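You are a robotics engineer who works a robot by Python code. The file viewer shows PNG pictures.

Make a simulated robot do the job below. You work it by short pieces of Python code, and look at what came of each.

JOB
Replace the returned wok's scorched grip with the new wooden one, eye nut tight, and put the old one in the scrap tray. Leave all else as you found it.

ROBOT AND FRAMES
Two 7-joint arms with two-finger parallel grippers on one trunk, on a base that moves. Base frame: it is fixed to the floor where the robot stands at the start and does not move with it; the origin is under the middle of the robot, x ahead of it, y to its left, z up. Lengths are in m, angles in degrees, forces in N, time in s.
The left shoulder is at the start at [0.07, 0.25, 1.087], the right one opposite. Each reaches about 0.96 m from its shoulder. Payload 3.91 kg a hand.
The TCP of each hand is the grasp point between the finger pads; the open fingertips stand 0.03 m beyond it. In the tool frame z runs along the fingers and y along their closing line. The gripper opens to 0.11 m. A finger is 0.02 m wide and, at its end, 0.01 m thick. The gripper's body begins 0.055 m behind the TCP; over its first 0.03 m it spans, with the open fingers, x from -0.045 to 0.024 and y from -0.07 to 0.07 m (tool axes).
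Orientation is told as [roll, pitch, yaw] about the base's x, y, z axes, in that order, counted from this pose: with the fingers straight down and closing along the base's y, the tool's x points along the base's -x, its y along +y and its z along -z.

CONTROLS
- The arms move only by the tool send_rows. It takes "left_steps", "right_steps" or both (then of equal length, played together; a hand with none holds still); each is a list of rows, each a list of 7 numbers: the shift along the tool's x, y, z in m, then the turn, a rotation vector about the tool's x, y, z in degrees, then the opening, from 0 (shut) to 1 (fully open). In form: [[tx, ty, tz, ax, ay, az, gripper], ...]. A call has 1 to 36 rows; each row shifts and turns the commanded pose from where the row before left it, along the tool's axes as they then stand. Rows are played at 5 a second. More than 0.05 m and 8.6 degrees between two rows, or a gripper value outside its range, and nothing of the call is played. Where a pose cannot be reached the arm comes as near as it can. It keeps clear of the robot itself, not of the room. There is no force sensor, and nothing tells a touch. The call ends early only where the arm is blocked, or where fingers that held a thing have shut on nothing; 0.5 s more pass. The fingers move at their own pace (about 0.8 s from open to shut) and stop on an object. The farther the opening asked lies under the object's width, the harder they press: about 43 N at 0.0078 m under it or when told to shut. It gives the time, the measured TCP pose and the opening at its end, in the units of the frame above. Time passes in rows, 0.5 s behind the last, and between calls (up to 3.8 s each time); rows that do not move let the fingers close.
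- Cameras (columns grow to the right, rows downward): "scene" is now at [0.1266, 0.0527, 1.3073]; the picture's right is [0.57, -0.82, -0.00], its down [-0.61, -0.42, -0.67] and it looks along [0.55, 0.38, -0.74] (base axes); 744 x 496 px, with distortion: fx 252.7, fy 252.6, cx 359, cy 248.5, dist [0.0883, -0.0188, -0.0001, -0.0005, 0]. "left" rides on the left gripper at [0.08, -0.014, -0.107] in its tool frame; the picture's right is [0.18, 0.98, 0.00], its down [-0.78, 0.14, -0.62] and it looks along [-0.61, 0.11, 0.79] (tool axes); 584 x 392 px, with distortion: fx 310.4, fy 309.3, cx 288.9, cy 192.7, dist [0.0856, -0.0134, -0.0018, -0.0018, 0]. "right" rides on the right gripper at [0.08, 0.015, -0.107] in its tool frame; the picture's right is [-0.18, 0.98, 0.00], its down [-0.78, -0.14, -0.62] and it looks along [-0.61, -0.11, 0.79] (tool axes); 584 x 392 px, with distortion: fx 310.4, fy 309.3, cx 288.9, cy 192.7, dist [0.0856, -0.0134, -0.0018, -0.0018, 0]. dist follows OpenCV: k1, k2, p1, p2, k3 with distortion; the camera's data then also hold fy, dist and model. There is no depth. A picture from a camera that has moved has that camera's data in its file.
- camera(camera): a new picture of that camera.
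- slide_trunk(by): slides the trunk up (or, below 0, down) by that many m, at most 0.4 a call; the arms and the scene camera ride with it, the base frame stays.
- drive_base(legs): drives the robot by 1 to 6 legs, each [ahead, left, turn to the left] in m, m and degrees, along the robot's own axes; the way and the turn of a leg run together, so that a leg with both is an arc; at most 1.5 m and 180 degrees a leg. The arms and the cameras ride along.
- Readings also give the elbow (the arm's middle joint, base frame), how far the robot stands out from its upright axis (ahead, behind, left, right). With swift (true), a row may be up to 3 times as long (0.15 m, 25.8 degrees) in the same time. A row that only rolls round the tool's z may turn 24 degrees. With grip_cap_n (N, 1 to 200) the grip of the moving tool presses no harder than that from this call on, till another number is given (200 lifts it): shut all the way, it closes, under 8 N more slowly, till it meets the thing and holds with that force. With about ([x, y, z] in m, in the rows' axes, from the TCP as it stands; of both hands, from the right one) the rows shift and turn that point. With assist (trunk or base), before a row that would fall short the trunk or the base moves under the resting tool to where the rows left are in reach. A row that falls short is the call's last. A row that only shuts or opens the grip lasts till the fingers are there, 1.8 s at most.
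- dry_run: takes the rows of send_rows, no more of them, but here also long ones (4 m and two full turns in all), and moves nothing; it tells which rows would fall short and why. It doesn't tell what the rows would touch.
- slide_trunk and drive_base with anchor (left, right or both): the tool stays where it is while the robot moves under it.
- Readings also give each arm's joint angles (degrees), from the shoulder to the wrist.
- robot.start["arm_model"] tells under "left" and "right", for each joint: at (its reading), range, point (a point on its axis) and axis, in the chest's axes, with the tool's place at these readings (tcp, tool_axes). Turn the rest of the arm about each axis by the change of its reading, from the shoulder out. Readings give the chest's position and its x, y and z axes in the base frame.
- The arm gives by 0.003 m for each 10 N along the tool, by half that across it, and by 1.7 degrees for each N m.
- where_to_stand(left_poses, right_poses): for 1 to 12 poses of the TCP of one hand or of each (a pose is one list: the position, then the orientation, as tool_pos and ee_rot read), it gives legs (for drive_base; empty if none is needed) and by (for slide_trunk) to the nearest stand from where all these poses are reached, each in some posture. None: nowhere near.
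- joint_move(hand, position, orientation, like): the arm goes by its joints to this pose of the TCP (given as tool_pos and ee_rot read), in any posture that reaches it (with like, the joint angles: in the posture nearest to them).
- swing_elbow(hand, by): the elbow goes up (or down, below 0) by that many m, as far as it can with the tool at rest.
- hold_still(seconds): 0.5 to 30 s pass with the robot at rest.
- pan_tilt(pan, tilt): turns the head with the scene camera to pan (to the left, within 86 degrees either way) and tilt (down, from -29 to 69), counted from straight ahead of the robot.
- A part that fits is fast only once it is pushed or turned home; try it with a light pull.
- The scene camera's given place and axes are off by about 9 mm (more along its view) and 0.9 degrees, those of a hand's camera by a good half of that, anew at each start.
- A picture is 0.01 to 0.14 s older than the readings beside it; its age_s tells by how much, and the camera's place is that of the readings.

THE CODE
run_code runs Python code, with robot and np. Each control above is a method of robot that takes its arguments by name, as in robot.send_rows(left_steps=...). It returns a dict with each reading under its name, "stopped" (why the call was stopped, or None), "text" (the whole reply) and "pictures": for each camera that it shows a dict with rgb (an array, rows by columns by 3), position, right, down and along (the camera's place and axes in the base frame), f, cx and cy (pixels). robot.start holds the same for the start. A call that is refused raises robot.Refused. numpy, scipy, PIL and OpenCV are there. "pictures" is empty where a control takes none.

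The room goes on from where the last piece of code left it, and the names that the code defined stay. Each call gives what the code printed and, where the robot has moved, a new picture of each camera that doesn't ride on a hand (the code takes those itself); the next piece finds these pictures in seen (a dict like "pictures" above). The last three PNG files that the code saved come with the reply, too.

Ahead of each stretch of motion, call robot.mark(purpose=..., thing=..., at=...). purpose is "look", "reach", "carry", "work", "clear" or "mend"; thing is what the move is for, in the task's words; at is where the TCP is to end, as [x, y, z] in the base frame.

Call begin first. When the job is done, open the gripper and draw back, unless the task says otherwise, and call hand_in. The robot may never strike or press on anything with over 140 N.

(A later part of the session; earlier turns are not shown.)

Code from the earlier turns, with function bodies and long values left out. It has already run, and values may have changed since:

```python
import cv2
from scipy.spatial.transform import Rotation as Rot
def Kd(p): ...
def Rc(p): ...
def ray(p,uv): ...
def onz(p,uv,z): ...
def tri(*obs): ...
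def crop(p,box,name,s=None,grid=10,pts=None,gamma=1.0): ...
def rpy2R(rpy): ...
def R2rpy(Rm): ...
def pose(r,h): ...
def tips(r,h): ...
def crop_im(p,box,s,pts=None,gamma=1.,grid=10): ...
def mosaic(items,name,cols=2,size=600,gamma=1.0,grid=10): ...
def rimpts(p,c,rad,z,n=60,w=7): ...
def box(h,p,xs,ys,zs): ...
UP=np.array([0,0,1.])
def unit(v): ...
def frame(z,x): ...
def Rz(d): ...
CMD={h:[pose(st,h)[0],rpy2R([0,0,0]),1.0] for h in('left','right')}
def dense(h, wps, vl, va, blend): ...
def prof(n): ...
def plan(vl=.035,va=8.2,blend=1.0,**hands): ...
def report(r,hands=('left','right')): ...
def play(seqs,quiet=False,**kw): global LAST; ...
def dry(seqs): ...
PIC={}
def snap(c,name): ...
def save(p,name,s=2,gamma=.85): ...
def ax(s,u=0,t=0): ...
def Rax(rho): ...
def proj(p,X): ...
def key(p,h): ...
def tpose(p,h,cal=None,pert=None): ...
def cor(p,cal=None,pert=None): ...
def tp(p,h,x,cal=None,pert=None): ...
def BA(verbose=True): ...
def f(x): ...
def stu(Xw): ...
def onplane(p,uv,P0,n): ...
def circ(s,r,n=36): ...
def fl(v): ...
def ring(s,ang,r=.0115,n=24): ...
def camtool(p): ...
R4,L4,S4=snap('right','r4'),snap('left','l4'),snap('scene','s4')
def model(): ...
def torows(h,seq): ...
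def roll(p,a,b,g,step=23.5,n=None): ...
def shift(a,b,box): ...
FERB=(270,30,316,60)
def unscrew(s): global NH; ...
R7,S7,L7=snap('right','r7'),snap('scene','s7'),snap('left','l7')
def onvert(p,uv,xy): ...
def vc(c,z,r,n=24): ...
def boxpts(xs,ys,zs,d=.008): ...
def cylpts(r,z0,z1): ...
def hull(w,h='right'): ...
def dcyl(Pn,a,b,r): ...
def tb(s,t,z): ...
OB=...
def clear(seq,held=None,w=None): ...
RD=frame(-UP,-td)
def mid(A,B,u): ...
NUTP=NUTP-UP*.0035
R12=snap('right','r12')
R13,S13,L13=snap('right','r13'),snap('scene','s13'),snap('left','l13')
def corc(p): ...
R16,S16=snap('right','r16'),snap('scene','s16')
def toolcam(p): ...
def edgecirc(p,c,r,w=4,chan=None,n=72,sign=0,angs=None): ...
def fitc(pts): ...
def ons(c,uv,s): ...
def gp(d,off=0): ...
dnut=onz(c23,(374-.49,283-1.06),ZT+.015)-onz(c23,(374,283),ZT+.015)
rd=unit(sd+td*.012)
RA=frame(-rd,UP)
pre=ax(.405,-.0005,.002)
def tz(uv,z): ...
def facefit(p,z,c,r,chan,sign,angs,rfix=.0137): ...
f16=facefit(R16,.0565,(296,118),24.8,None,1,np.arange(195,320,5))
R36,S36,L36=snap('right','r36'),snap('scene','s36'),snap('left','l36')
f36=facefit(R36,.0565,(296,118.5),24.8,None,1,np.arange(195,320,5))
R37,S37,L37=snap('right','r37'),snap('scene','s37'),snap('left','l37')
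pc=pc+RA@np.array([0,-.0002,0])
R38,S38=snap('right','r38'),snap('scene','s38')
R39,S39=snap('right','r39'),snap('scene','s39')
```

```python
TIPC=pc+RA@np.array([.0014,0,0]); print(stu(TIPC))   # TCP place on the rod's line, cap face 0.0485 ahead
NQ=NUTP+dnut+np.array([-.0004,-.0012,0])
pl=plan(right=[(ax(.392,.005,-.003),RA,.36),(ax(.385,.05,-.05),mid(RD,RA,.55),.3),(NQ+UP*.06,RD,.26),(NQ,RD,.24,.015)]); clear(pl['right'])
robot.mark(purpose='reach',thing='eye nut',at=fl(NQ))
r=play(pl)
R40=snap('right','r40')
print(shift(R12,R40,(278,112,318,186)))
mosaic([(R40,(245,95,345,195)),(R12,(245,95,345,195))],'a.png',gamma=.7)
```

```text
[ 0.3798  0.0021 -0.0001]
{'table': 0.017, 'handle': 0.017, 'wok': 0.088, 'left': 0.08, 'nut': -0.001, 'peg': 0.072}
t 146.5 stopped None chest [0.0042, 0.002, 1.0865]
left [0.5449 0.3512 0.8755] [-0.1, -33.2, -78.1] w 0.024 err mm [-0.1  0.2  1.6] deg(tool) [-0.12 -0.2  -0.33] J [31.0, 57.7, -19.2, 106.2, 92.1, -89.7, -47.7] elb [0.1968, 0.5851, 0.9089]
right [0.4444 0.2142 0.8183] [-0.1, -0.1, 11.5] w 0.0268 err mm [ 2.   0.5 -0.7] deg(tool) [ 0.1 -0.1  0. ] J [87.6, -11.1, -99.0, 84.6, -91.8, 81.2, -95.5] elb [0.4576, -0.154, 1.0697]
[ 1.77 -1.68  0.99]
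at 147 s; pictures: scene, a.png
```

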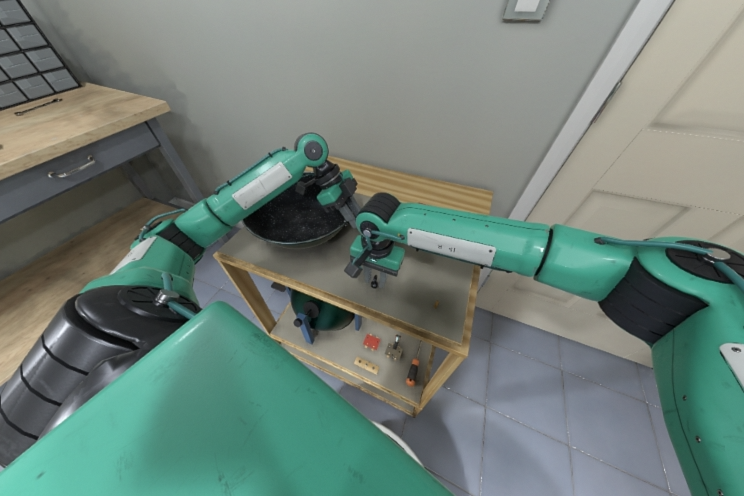

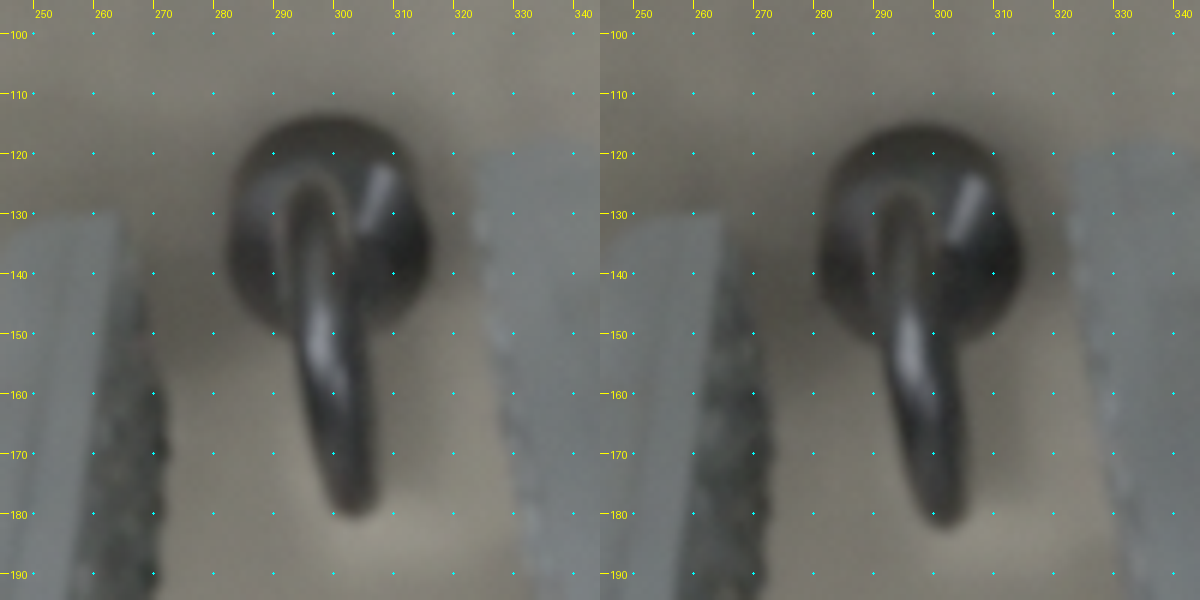

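```python
NQ=NQ+RD@np.array([0,.0015,0])
r=play({'right':[(NQ,RD,.12),(NQ,RD,0.)]})
R41=snap('right','r41')
def Rn(rho): return RA@Rz(rho)
def an(s,o=0): return TIPC+rd*(s-.3798)+o
robot.mark(purpose='carry',thing='eye nut',at=fl(an(.382)))
del OB['nut']
pl=plan(right=[(NQ+UP*.04,RD,0.,.018),(ax(.395,.05,-.05),mid(Rn(-90),RD,.5),0.),(an(.432),Rn(-90),0.),(an(.4206),Rn(-90),0.,.008)]); clear(pl['right'],cylpts(.009,.03,.047))
r=play(pl)
R42,S42,L42=snap('right','r42'),snap('scene','s42'),snap('left','l42')
print('cap',shift(R7,R42,(272,76,312,110)),'tip',shift(R7,R42,(284,88,304,108)),'nut',shift(R7,R42,(284,112,308,150)),'fer',shift(R7,R42,(270,20,320,50)))
mosaic([(R42,(255,65,335,145)),(R7,(255,65,335,145)),(S42,(398,222,438,262)),(S7,(398,222,438,262))],'a.png',gamma=.8,grid=5)
```

```text
t 147.2 stopped None chest [0.0041, 0.002, 1.0865]
left [0.5449 0.3512 0.8755] [-0.1, -33.2, -78.1] w 0.024 err mm [-0.1  0.2  1.6] deg(tool) [-0.12 -0.2  -0.33] J [31.0, 57.7, -19.2, 106.2, 92.1, -89.7, -47.7] elb [0.1968, 0.5851, 0.9089]
right [0.4433 0.2156 0.818 ] [-0.1, 0.0, 11.5] w 0.0039 err mm [ 1.2  0.5 -1. ] deg(tool) [0.1 0.  0. ] J [87.6, -11.3, -99.0, 84.4, -91.7, 81.3, -95.5] elb [0.456, -0.1517, 1.0653]
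{'table': 0.006, 'handle': 0.03, 'wok': 0.087, 'left': 0.079, 'peg': 0.094}
t 151.1 stopped None chest [0.0033, 0.0016, 1.0858]
left [0.5448 0.3513 0.8755] [-0.1, -33.2, -78.2] w 0.024 err mm [-0.2  0.3  1.6] deg(tool) [-0.06 -0.2  -0.25] J [30.8, 57.8, -19.1, 106.1, 92.2, -89.6, -47.9] elb [0.1969, 0.586, 0.9109]
right [0.5973 0.1048 0.8541] [90.2, 0.1, 12.5] w 0.0039 err mm [ 0.8 -0.6 -0.6] deg(tool) [-0.2   0.31  0.1 ] J [46.1, 13.5, -52.6, 75.3, -51.6, 58.8, -171.8] elb [0.3627, -0.3289, 0.8224]
cap [2.   1.03 0.96] tip [2.06 1.05 1.  ] nut [-0.23 -0.17  0.98] fer [0.68 2.84 0.7 ]
at 151 s; pictures: scene, a.png
```

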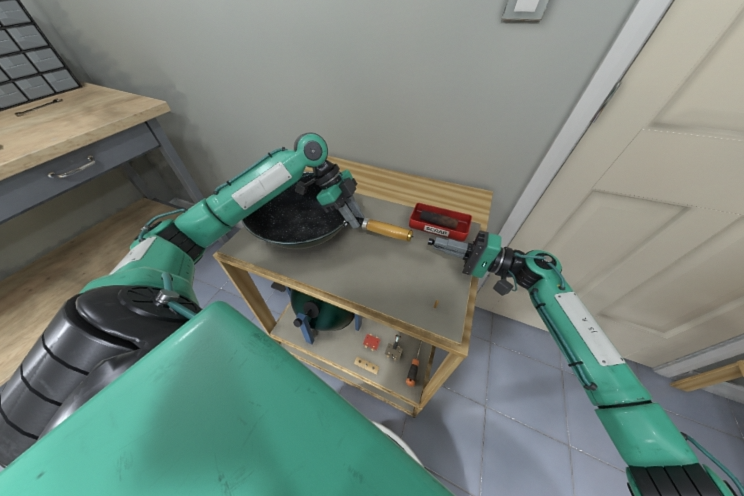

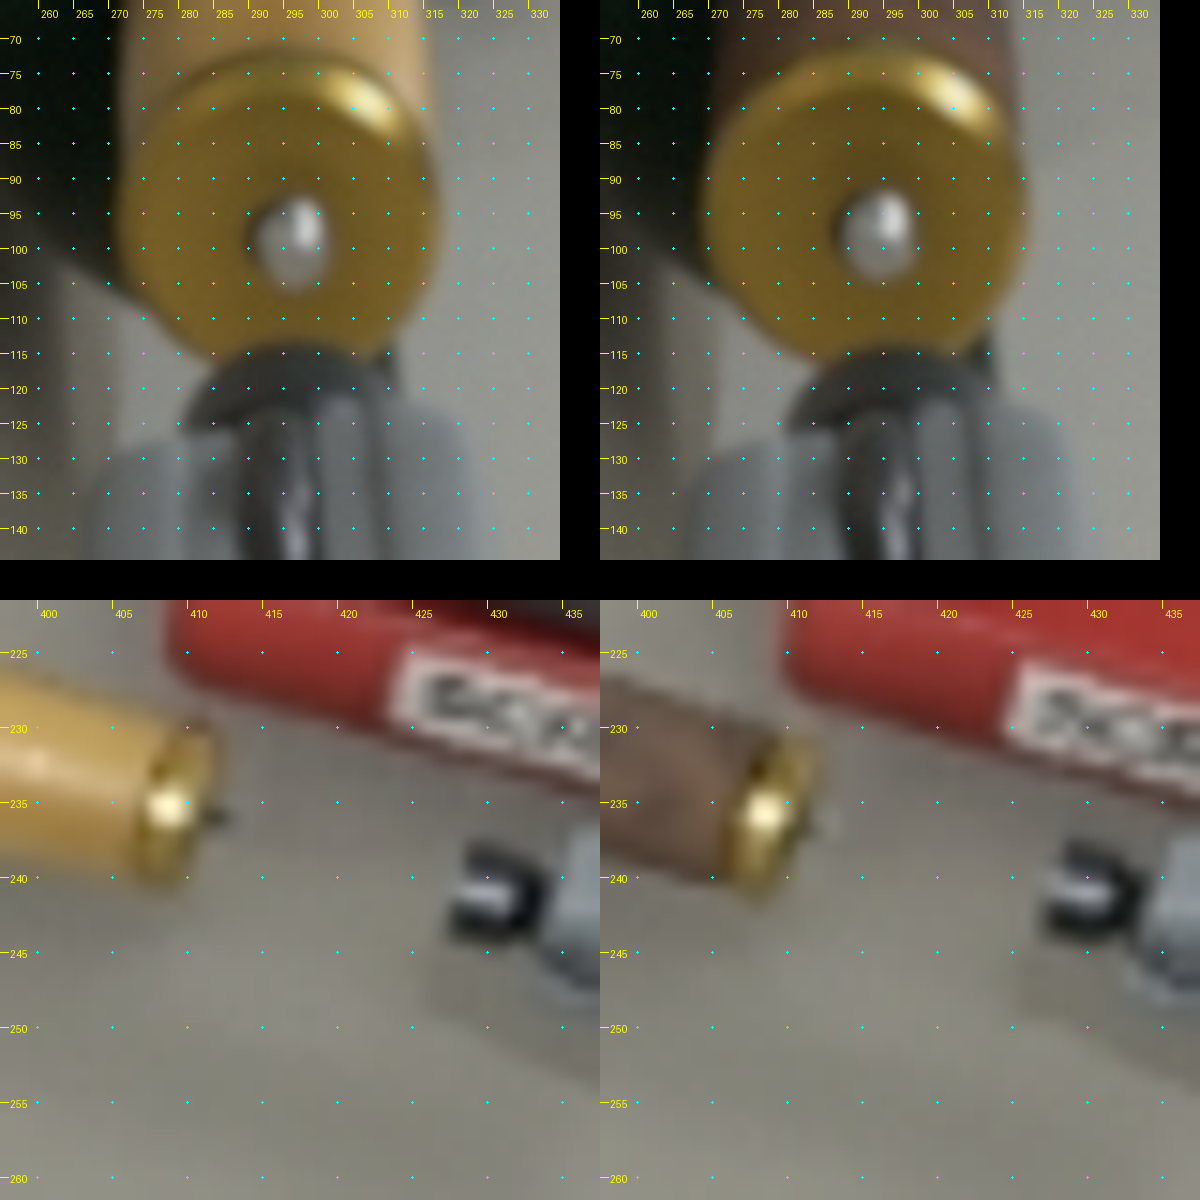

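```python
on=Rn(-90)@np.array([-.0006,.0011,0])
r=play(plan(vl=.009,right=[(an(.3856,on),Rn(-90),0.)]))
R43,S43=snap('right','r43'),snap('scene','s43')
CB=(270,99,320,113)
print('vs engaged',shift(PIC['b8'],R43,CB),'b9 vs engaged',shift(PIC['b8'],PIC['b9'],CB))
mosaic([(R43,(255,75,335,155)),(PIC['b8'],(255,75,335,155)),(S43,(398,222,438,262)),(PIC['sc9'],(398,222,438,262))],'a.png',gamma=.8,grid=5)
```

```text
t 152.7 stopped None chest [0.0033, 0.0017, 1.0855]
left [0.5448 0.3513 0.8755] [-0.1, -33.2, -78.2] w 0.024 err mm [-0.2  0.3  1.6] deg(tool) [-0.06 -0.2  -0.25] J [30.9, 57.8, -19.1, 106.1, 92.2, -89.6, -47.9] elb [0.1969, 0.586, 0.9109]
right [0.5914 0.1407 0.8557] [90.1, 0.0, 12.5] w 0.0039 err mm [ 1.7  0.9 -0.1] deg(tool) [-0.1   0.31  0.  ] J [47.3, 10.5, -55.1, 74.2, -52.0, 55.6, -171.5] elb [0.3696, -0.3116, 0.8266]
vs engaged [-2.96 -4.19  0.91] b9 vs engaged [-1.04 -1.74  0.99]
at 153 s; pictures: scene, a.png
```

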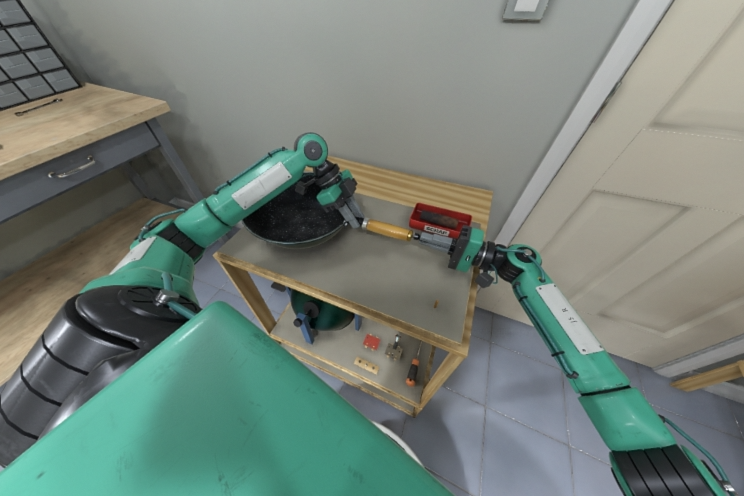

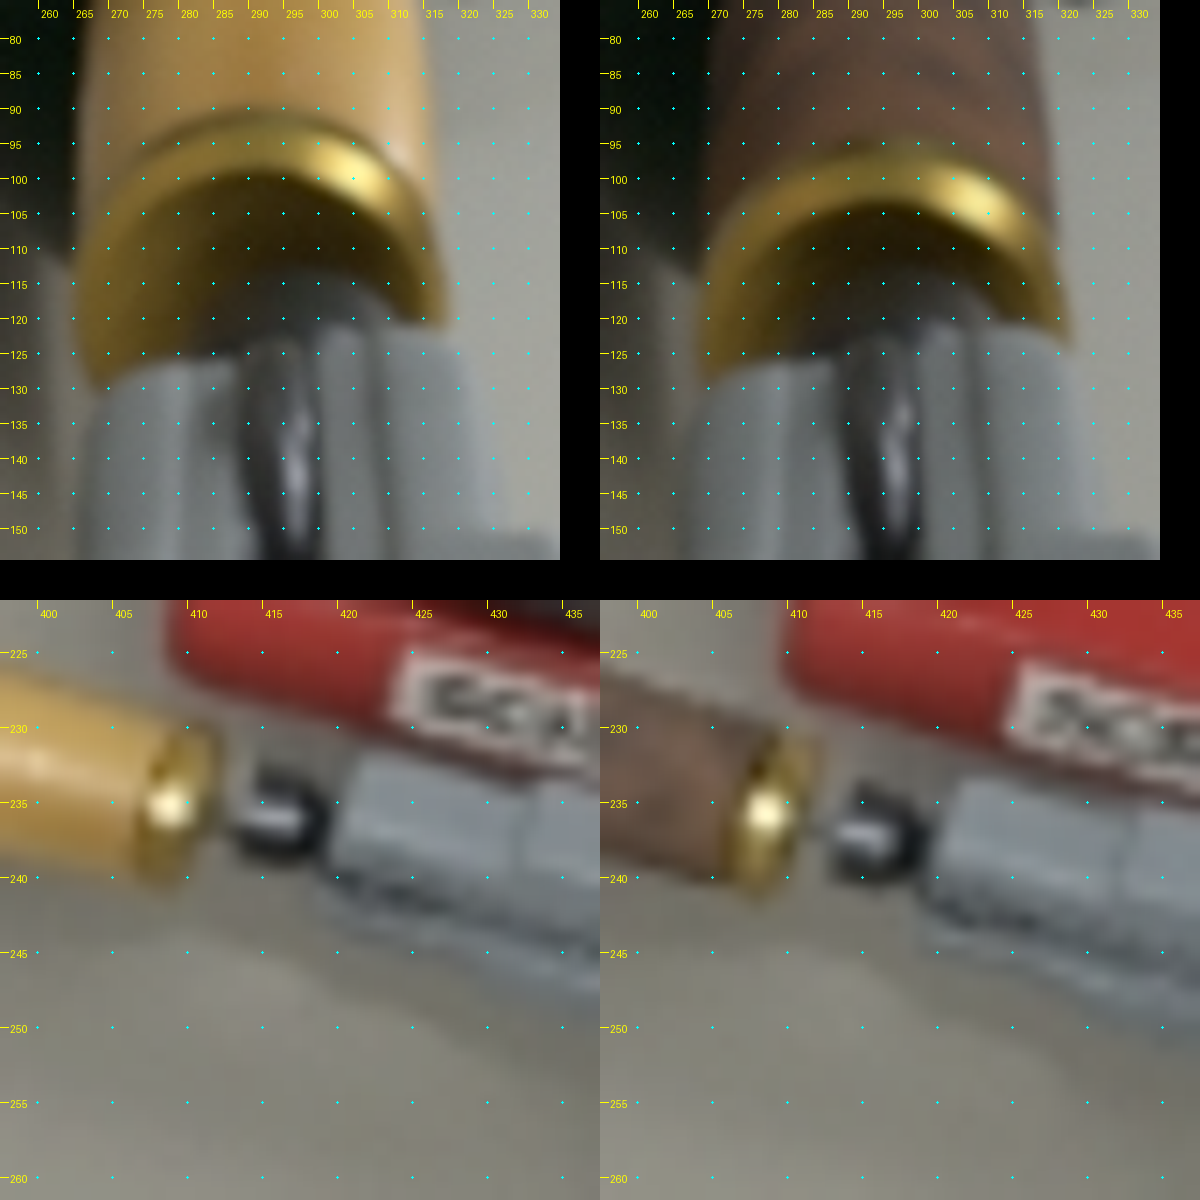

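```python
on=on+Rn(-90)@np.array([.0009,-.0012,0])
r=play({'right':[(an(.3838,on),Rn(-90),0.)]},quiet=True)
R44=snap('right','r44')
print('vs engaged',shift(PIC['b8'],R44,CB),'step',shift(R43,R44,CB))
```

```text
vs engaged [-0.67 -2.35  0.91] step [2.23 1.81 0.99]
at 153 s; pictures: scene
```

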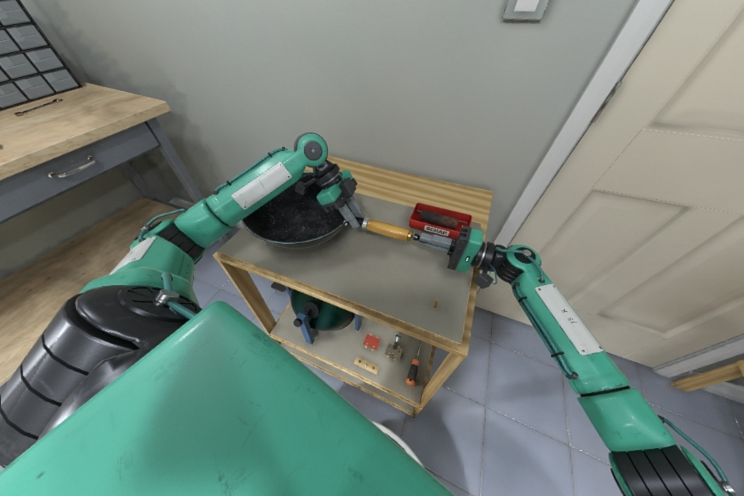

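```python
on=on+Rn(-90)@np.array([.0003,-.0002,0])
robot.mark(purpose='work',thing='eye nut',at=fl(an(.378,on)))
r=play({'right':[(an(s,on),Rn(-90),0.) for s in (.382,.3798)]},quiet=True)
R45=snap('right','r45'); print('vs engaged',shift(PIC['b8'],R45,CB))
def rolln(p,a,b,g,step=23.5,n=None):
    n=n or int(np.ceil(abs(b-a)/step+1.6))
    return [(p,Rn(a+(b-a)*u),g) for u in prof(n)]
r=play({'right':rolln(an(.3798,on),-90,90,0.)})
R46=snap('right','r46')
r=play({'right':[(an(.3845,on),Rn(90),0.)]})
R47,S47=snap('right','r47'),snap('scene','s47')
print('pull',shift(R46,R47,CB),shift(R46,R47,FERB))
mosaic([(R45,(255,75,335,155)),(R46,(255,75,335,155)),(R47,(255,75,335,155)),(S47,(398,222,438,262))],'a.png',gamma=.8,grid=5)
```

```text
vs engaged [-0.57  0.01  0.91]
t 156.3 stopped None chest [0.0041, 0.0013, 1.0864]
left [0.5447 0.3512 0.8751] [0.1, -33.0, -78.4] w 0.024 err mm [-0.3  0.2  1.2] deg(tool) [-0.15  0.   -0.08] J [30.8, 57.8, -19.2, 106.1, 92.1, -89.7, -48.0] elb [0.2009, 0.5823, 0.9129]
right [0.5898 0.1439 0.8539] [-90.3, -0.3, -167.8] w 0.0039 err mm [ 2.5 -1.3 -0.5] deg(tool) [ 0.3  -0.01  0.3 ] J [66.4, 16.6, -88.5, 74.5, -8.7, 43.8, -15.9] elb [0.4243, -0.345, 0.933]
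t 156.8 stopped None chest [0.0031, 0.001, 1.0872]
left [0.5446 0.3513 0.8751] [0.0, -33.1, -78.3] w 0.024 err mm [-0.4  0.3  1.2] deg(tool) [-0.11 -0.1  -0.17] J [30.9, 57.8, -19.2, 106.1, 92.1, -89.7, -48.0] elb [0.2009, 0.5823, 0.9129]
right [0.5896 0.1439 0.8542] [-90.1, -0.5, -167.8] w 0.0039 err mm [ 1.3  3.3 -0.2] deg(tool) [ 0.1  -0.01  0.5 ] J [66.4, 16.7, -88.4, 74.6, -8.8, 43.8, -15.8] elb [0.4239, -0.344, 0.9322]
pull [-0.03  0.01  1.  ] [-0.18 -0.08  1.  ]
at 157 s; pictures: scene, a.png
```

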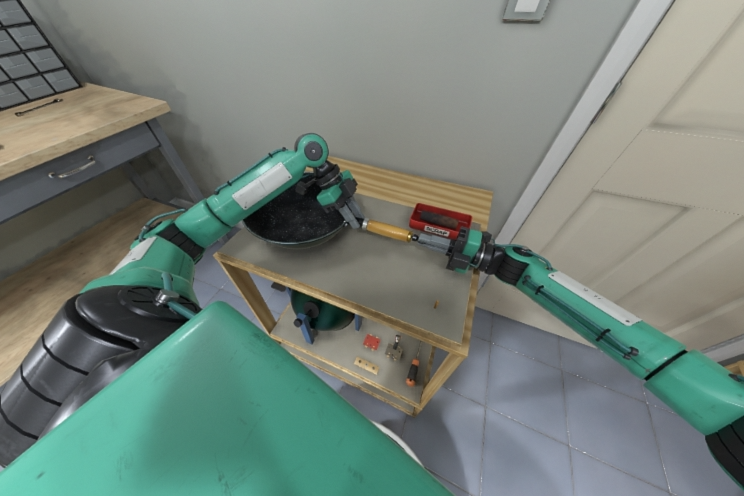

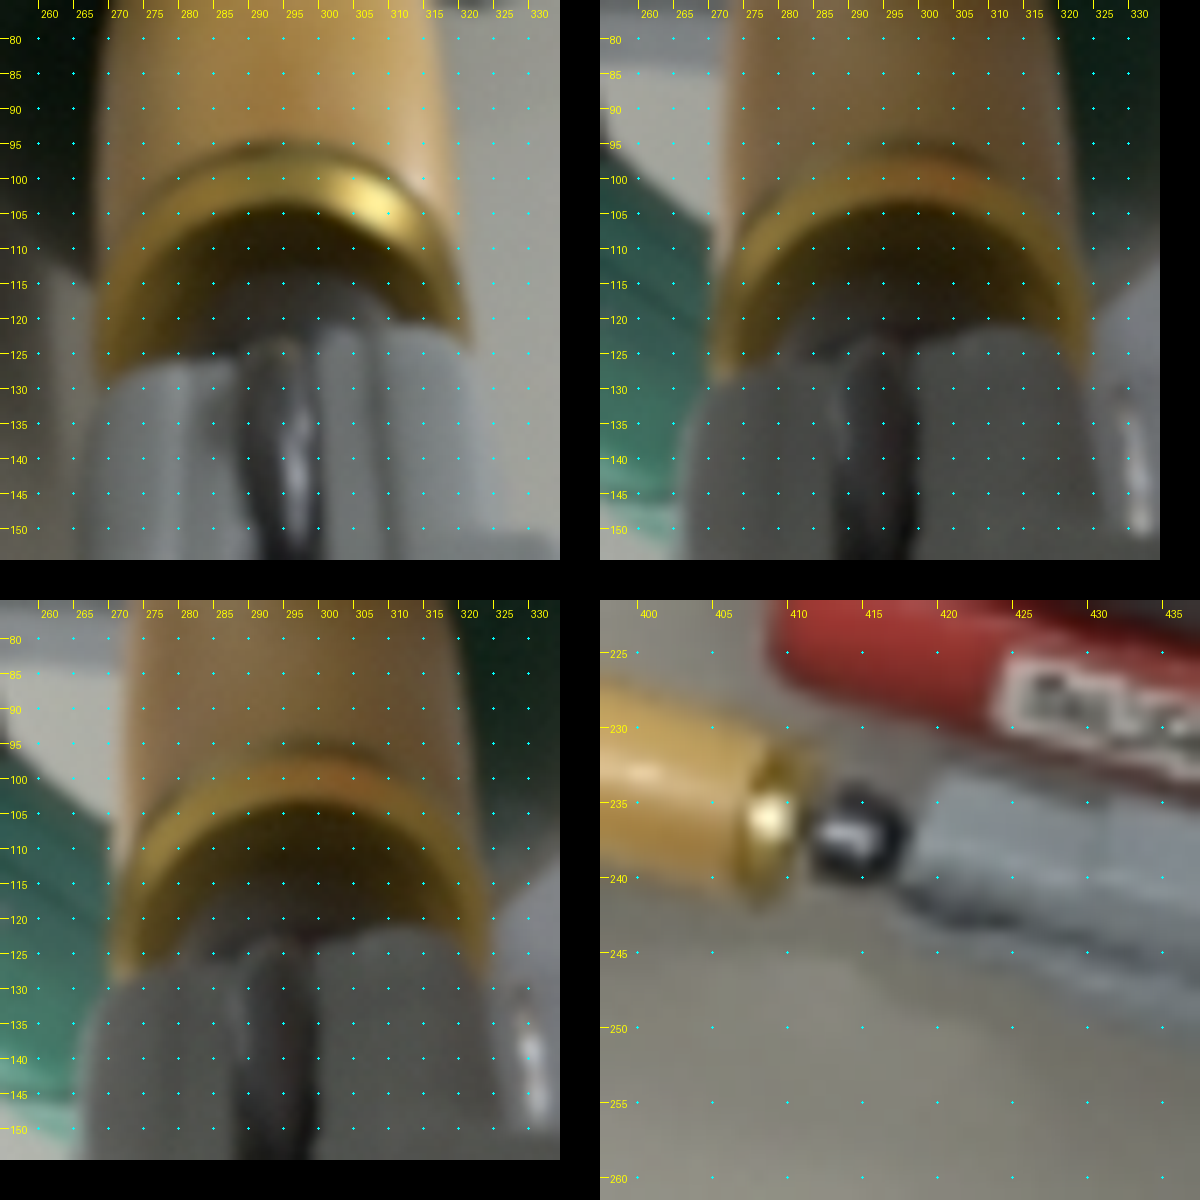

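```python
NT=1; sN=.3815; RHO=90
def regrip(a=-90):
    global on,NT
    NT+=1
    p=an(sN,on)
    play({'right':[(p,Rn(RHO),.2),(p,Rn(RHO),.34)]+rolln(p,RHO,a,.34)[:-1]+[(p,Rn(a),.2)]},quiet=True)
    o=snap('right',f'to{NT}')
    d=shift(R45,o,CB); e=d[:2]-np.array([0,(.382-sN)*740])
    xy=np.linalg.solve(np.array([[-.3,1.8],[-1.7,-.3]]),e)/1000; print('off',d,xy*1000)
    on=on+Rn(a)@np.array([*np.clip(xy*.6,-.0015,.0015),0])
    return an(sN,on)
def status(r):
    a=snap('right',f'ta{NT}'); sc=snap('scene',f'ts{NT}'); l=snap('left',f'tl{NT}')
    e=Rot.from_matrix(CMD['right'][1].T@pose(r,'right')[1]).as_rotvec(degrees=True)
    print(NT,'rho',RHO,'lag',e.round(2),'w',r['right_width'],r['left_width'],'cap',shift(R46,a,CB),'wok in left',shift(L43,l,(250,80,365,140)),'left rot',r['left_ee_rot'],stu(pose(r,'right')[0]))
    mosaic([(PIC[f'to{NT}'],(245,85,345,185)),(a,(245,85,345,185)),(sc,(398,222,438,262)),(S4,(398,222,438,262))],'a.png',gamma=.7,grid=10)
def screw():
    global sN,RHO
    p=regrip()
    r=play({'right':[(p,Rn(-90),.12),(p,Rn(-90),0.)]+rolln(p,-90,90,0.)},quiet=True); RHO=90; sN-=.0005
    status(r); return r
L43=snap('left','l43')
for i in range(3):
    r=screw()
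    if r['right_width']>.005: break
```

```text
off [ 0.83 -0.14  1.  ] [0.2124 0.4965]
2 rho 90 lag [-0.   -0.31  0.4 ] w 0.0038 0.024 cap [-0.11 -0.35  1.  ] wok in left [-0.02 -0.24  1.  ] left rot [0.2, -33.1, -78.3] [0.3807 0.0048 0.0011]
off [1.16 2.04 1.  ] [-0.8533  0.5022]
3 rho 90 lag [-0.2   0.09  0.1 ] w 0.0039 0.024 cap [0.04 0.6  1.  ] wok in left [ 0.05 -0.26  1.  ] left rot [0.2, -33.1, -78.4] [ 0.3805  0.0023 -0.0005]
off [ 2.13 -1.82  1.  ] [1.4714 1.4286]
4 rho 90 lag [-0.1   0.09  0.1 ] w 0.004 0.024 cap [-0.05  0.19  1.  ] wok in left [ 0.24 -0.3   1.  ] left rot [0.2, -33.1, -78.5] [0.3804 0.0035 0.0012]
at 177 s; pictures: scene, a.png
```

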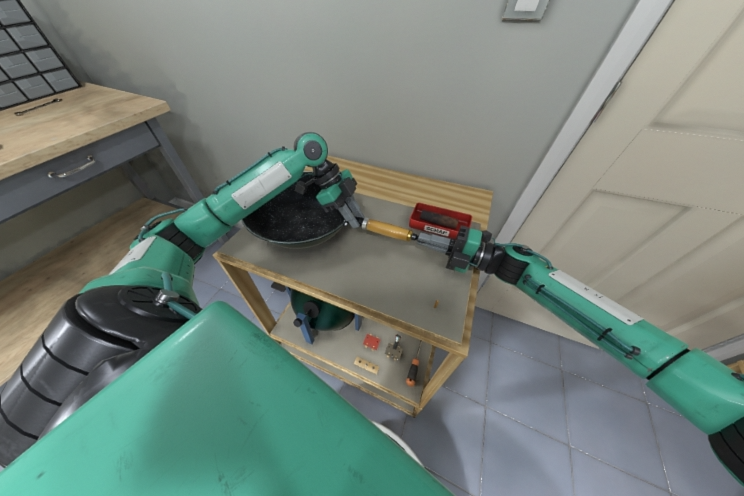

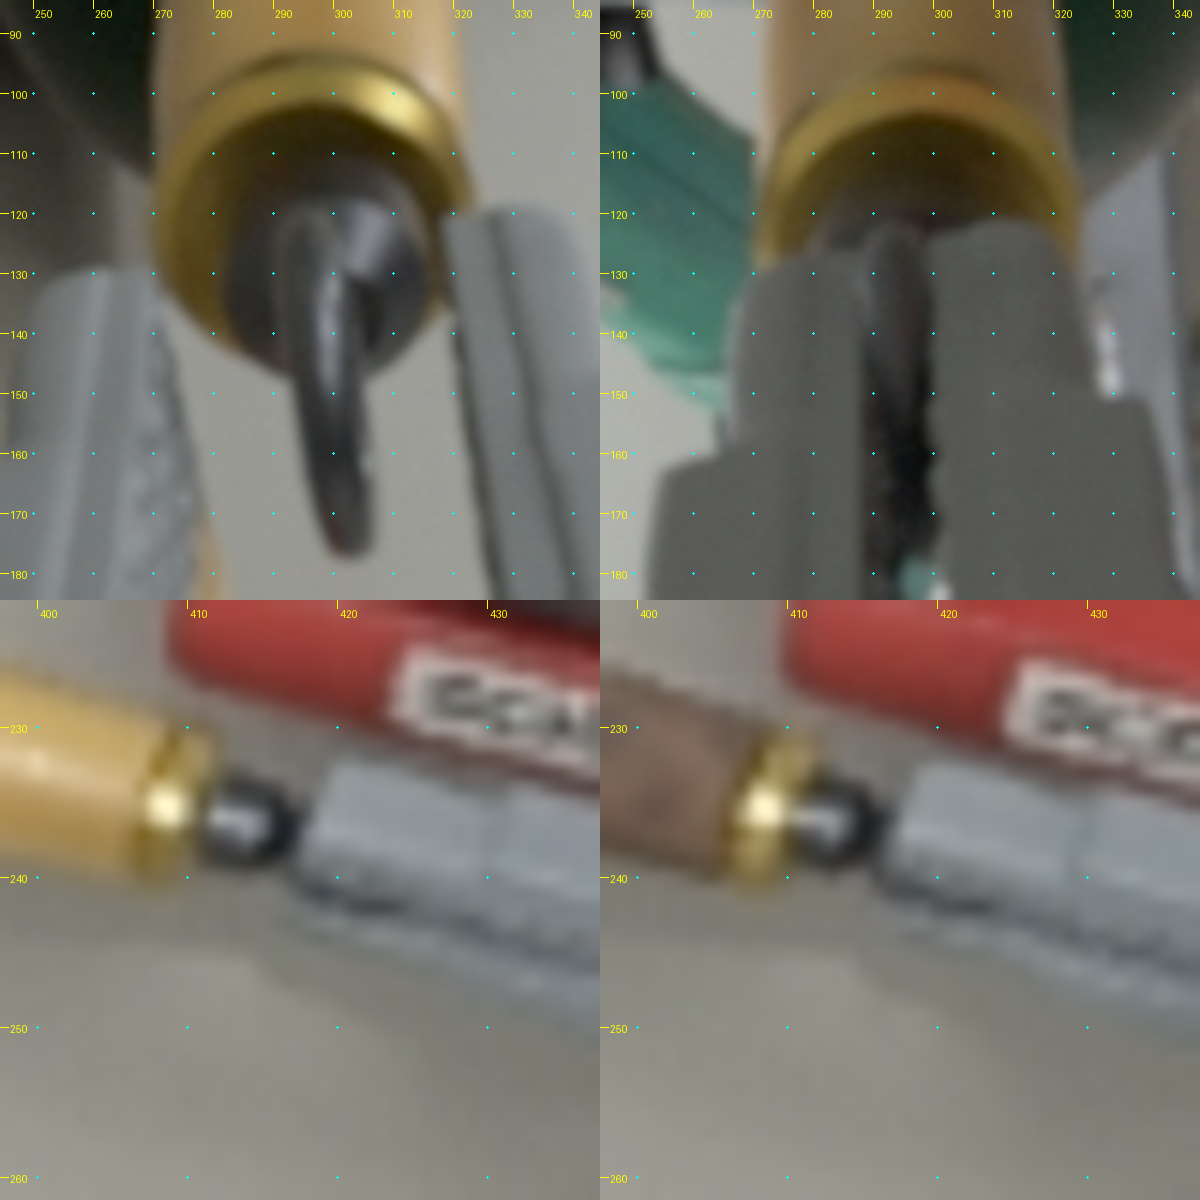

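```python
print(stu(an(sN,on)))
def regrip(a=-90):
    global on,NT
    NT+=1
    p=an(sN,on)
    play({'right':[(p,Rn(RHO),.2),(p,Rn(RHO),.34)]+rolln(p,RHO,a,.34)[:-1]+[(p,Rn(a),.2)]},quiet=True)
    o=snap('right',f'to{NT}')
    d=shift(R45,o,CB); e=d[:2]-np.array([0,(.382-sN)*740])
    xy=np.linalg.solve(np.array([[-.3,1.8],[-1.7,-.3]]),e)/1000; print('off',d,xy*1000)
    on=on+Rn(a)@np.array([np.clip(xy[0]*.6,-.0015,.0015),0,0])
    return an(sN,on)
on=on-UP*.0005
for i in range(2):
    r=screw()
    if r['right_width']>.005: break
```

```text
[0.38   0.001  0.0011]
off [1.25 0.95 1.  ] [0.1838 0.7251]
5 rho 90 lag [0.1  0.19 0.4 ] w 0.0041 0.024 cap [0.37 2.37 0.99] wok in left [ 0.36 -0.21  1.  ] left rot [0.2, -33.1, -78.5] [ 0.378   0.0022 -0.0001]
off [-0.79  0.87  1.  ] [ 0.6352 -0.333 ]
6 rho 90 lag [0.   0.49 0.1 ] w 0.004 0.024 cap [0.35 1.98 1.  ] wok in left [ 0.5  -0.18  0.99] left rot [0.2, -33.1, -78.5] [0.3799 0.0032 0.0005]
at 190 s; pictures: scene, a.png
```

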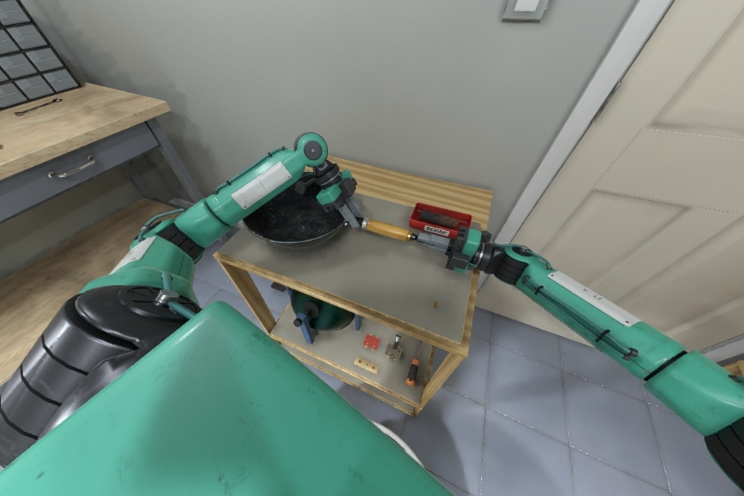

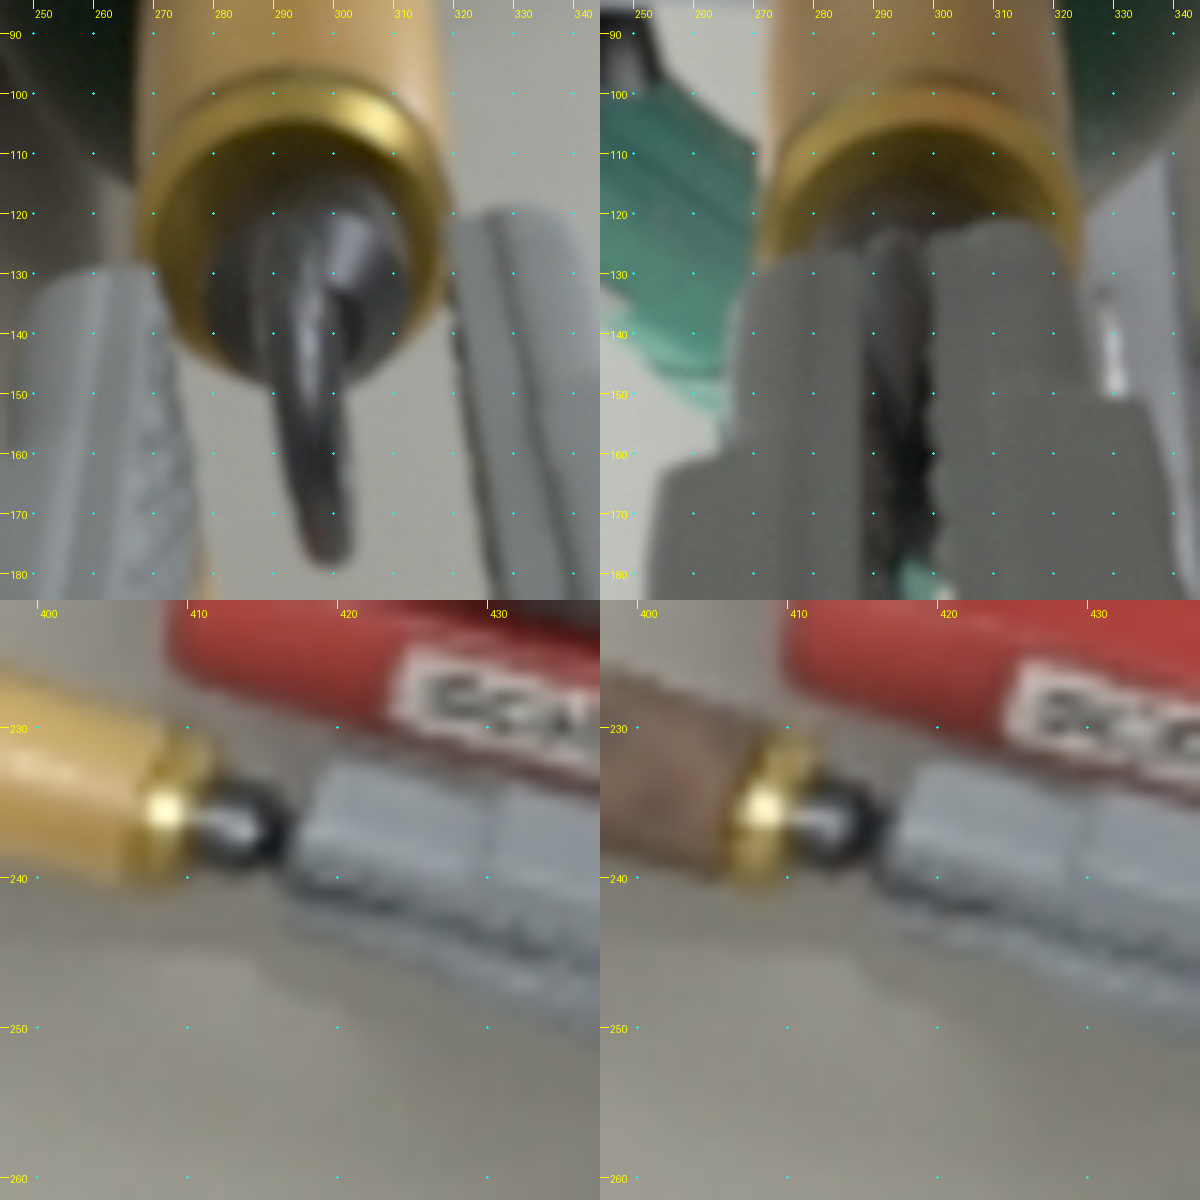

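```python
def rot_img(a,b,mask):
    A_=cv2.GaussianBlur(a['rgb'].mean(2).astype(np.float32),(0,0),1);B_=cv2.GaussianBlur(b['rgb'].mean(2).astype(np.float32),(0,0),1)
    try: c,W=cv2.findTransformECC(A_,B_,np.eye(2,3,dtype=np.float32),cv2.MOTION_EUCLIDEAN,(3,100,1e-6),mask,3)
    except Exception: return None
    return round(float(np.degrees(np.arctan2(W[1,0],W[0,0]))),2)
ML=np.zeros((392,584),np.uint8); ML[10:150,120:560]=1
MLB=np.zeros((392,584),np.uint8); MLB[150:245,10:190]=1; MLB[185:275,400:575]=1
LOG=[]
def stage(p,to,ref):
    global RHO
    n=int(np.ceil(abs(to-RHO)/16))
    r=play({'right':[(p,Rn(RHO+(to-RHO)*(i+1)/n),0.) for i in range(n)]},quiet=True); RHO=to
    l=snap('left',f'g{NT}_{to}l'); a=snap('right',f'g{NT}_{to}r')
    e=Rot.from_matrix(CMD['right'][1].T@pose(r,'right')[1]).as_rotvec(degrees=True)
    wr,lr=rot_img(ref,l,ML),rot_img(ref,l,MLB)
    print(NT,to,'lag',e.round(2),'w',r['right_width'],'wok roll in left',wr,'left hand roll',lr,r['left_ee_rot'],'J7',r['right_joint angles'][4:])
    return r,(e[2]<-.45 or r['right_width']>.0048 or abs(wr or 0)>.4)
p=regrip()
play({'right':[(p,Rn(-90),.12),(p,Rn(-90),0.)]},quiet=True); RHO=-90
ref=snap('left','ref7')
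for to in (-15,45,90):
    r,t=stage(p,to,ref)
    if t: break
status(r)
```

```text
off [-0.34  1.27  1.  ] [ 0.5752 -0.093 ]
7 -15 lag [-0.1   0.08  0.  ] w 0.004 wok roll in left 0.03 left hand roll -0.11 [0.1, -33.1, -78.5] J7 [-39.4, 49.0, -102.7]
7 45 lag [-0.07  0.27  0.2 ] w 0.004 wok roll in left -0.01 left hand roll -0.03 [0.2, -33.1, -78.5] J7 [-23.9, 44.9, -51.5]
7 90 lag [0.   0.39 0.1 ] w 0.004 wok roll in left -0.0 left hand roll -0.04 [0.2, -33.1, -78.5] J7 [-11.0, 42.8, -14.6]
7 rho 90 lag [0.   0.39 0.1 ] w 0.004 0.024 cap [0.13 2.69 1.  ] wok in left [ 0.71 -0.17  1.  ] left rot [0.2, -33.1, -78.5] [0.379  0.0018 0.0001]
at 197 s; pictures: scene, a.png
```

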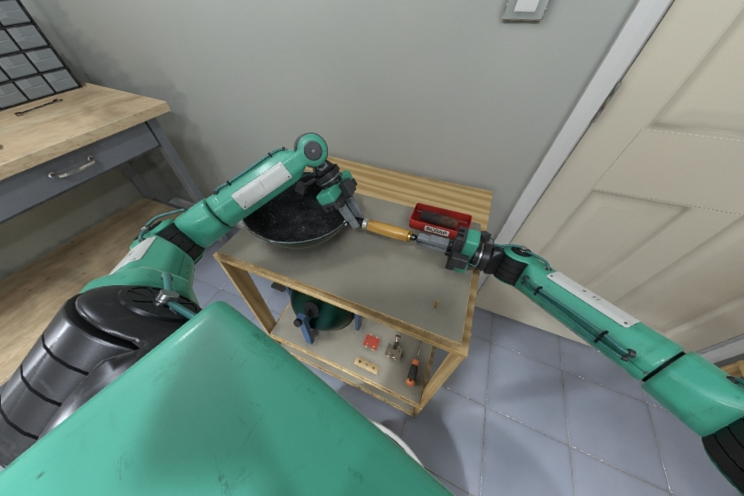

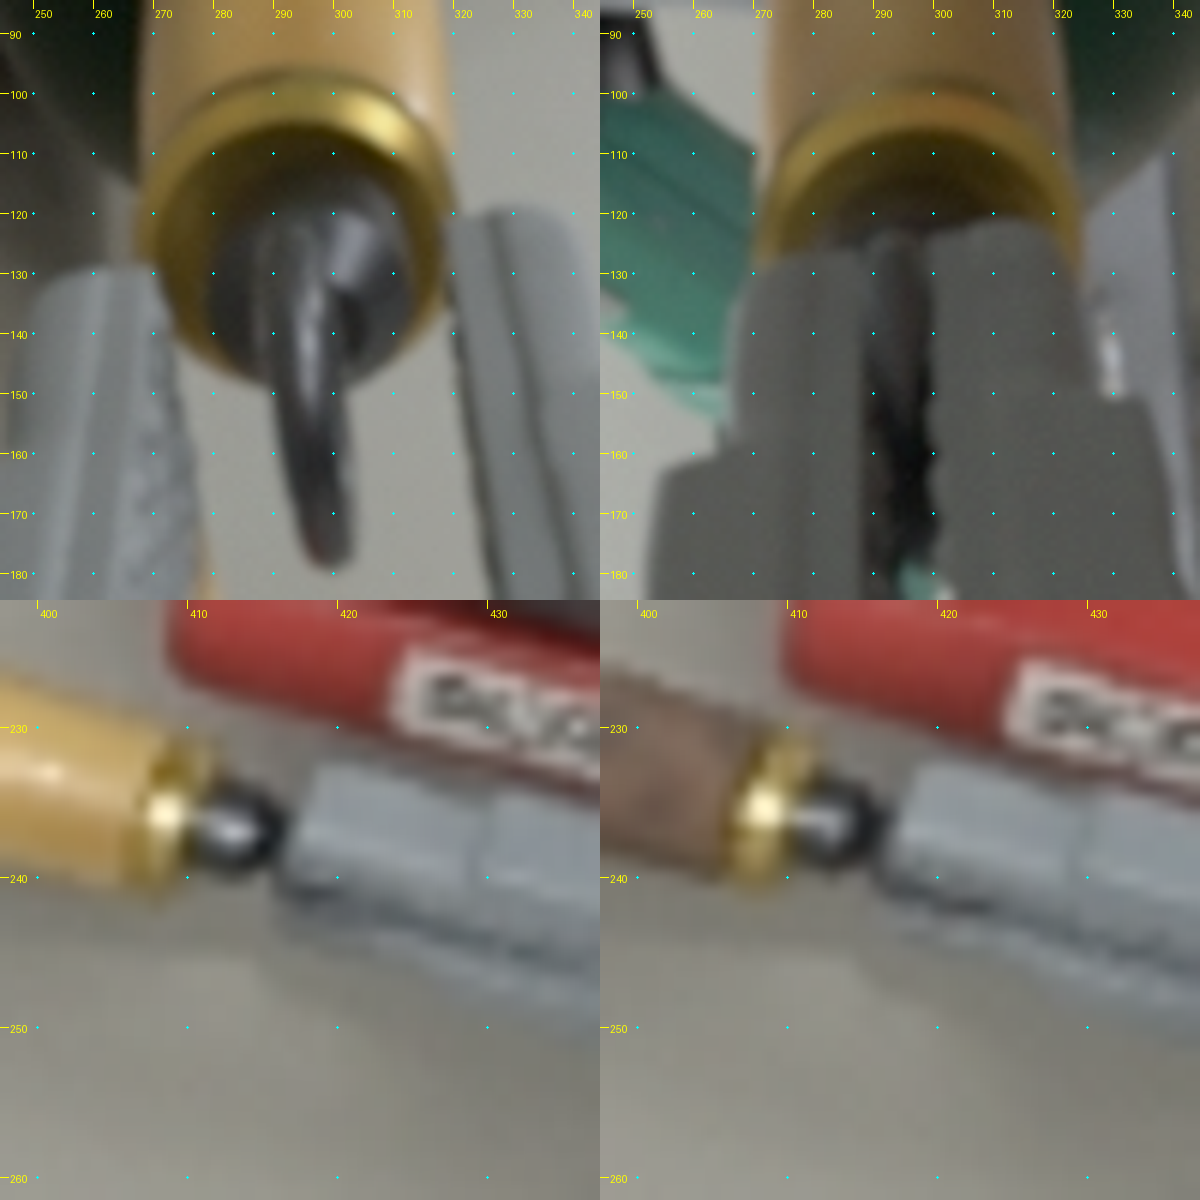

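```python
sN-=.0005
p=regrip()
play({'right':[(p,Rn(-90),.12),(p,Rn(-90),0.)]},quiet=True); RHO=-90
ref=snap('left','ref8')
for to in (-50,-15,15,45,70,90):
    r,t=stage(p,to,ref)
    if t: break
status(r)
```

```text
off [-0.13  2.45  0.99] [ 0.0924 -0.0568]
8 -50 lag [-0.33  0.09 -0.1 ] w 0.0039 wok roll in left -0.0 left hand roll -0.09 [0.0, -33.0, -78.4] J7 [-48.0, 52.6, -133.6]
8 -15 lag [-0.24  0.37 -0.29] w 0.0039 wok roll in left -0.02 left hand roll -0.07 [0.0, -33.0, -78.5] J7 [-39.5, 49.1, -103.1]
8 15 lag [-0.21  0.6   0.29] w 0.0039 wok roll in left -0.02 left hand roll -0.02 [0.1, -32.8, -78.4] J7 [-32.7, 47.0, -76.4]
8 45 lag [0.02 0.49 0.4 ] w 0.0039 wok roll in left -0.01 left hand roll 0.03 [0.2, -33.1, -78.5] J7 [-24.2, 44.9, -51.3]
8 70 lag [0.07 0.65 0.1 ] w 0.0039 wok roll in left -0.01 left hand roll 0.02 [0.1, -33.0, -78.5] J7 [-17.8, 43.7, -30.6]
8 90 lag [ 0.1   0.49 -0.1 ] w 0.0039 wok roll in left -0.01 left hand roll 0.05 [0.1, -33.1, -78.6] J7 [-12.4, 43.0, -14.1]
8 rho 90 lag [ 0.1   0.49 -0.1 ] w 0.0039 0.024 cap [0.34 3.44 0.99] wok in left [0.8  0.08 1.  ] left rot [0.1, -33.1, -78.6] [ 0.3784  0.0022 -0.0014]
at 207 s; pictures: scene, a.png
```

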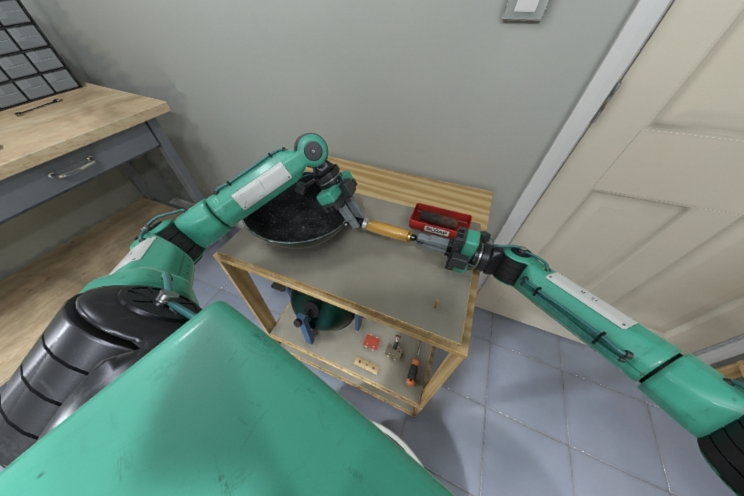

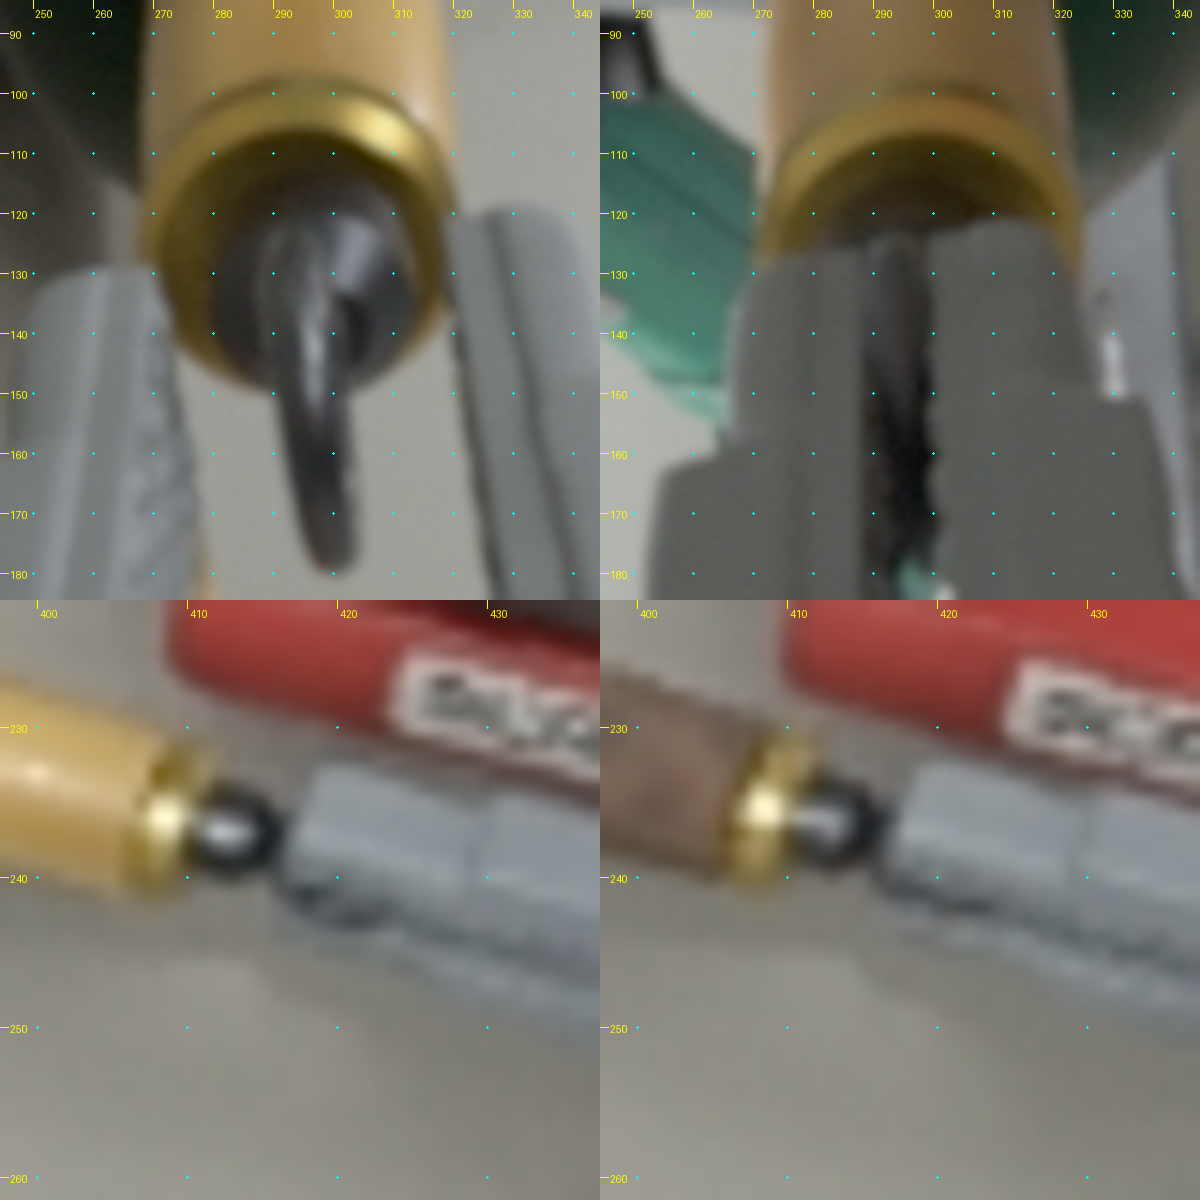

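```python
sN-=.0003
p=regrip()
r=play({'right':[(p,Rn(-90),.12),(p,Rn(-90),0.)]}); RHO=-90
ref=snap('left','ref9')
for to in (-75,-60,-45,-30,-15,0,15,30,45):
    r,t=stage(p,to,ref)
    if t: break
status(r)
```

```text
off [0.53 2.48 0.99] [0.1392 0.3177]
t 211.6 stopped None chest [0.0042, 0.0025, 1.087]
left [0.5447 0.3517 0.8754] [0.1, -33.1, -78.5] w 0.024 err mm [-0.3  0.7  1.5] deg(tool) [-0.1 -0.1 -0. ] J [31.0, 57.8, -19.2, 106.1, 92.1, -89.8, -48.0] elb [0.1978, 0.5835, 0.9065]
right [0.5867 0.1463 0.8543] [89.9, 0.0, 12.2] w 0.0041 err mm [ 1.1 -0.1 -1.1] deg(tool) [ 0.1   0.01 -0.  ] J [45.5, 9.3, -52.7, 75.0, -56.0, 56.2, -169.6] elb [0.3619, -0.2979, 0.8161]
9 -75 lag [-0.02 -0.08 -0.6 ] w 0.0041 wok roll in left 0.01 left hand roll -0.14 [0.1, -33.1, -78.6] J7 [-52.4, 54.3, -156.7]
9 rho -75 lag [-0.02 -0.08 -0.6 ] w 0.0041 0.024 cap [-0.89  4.82  0.46] wok in left [ 0.82 -0.17  1.  ] left rot [0.1, -33.1, -78.6] [ 0.3782  0.0014 -0.0006]
at 212 s; pictures: scene, a.png
```

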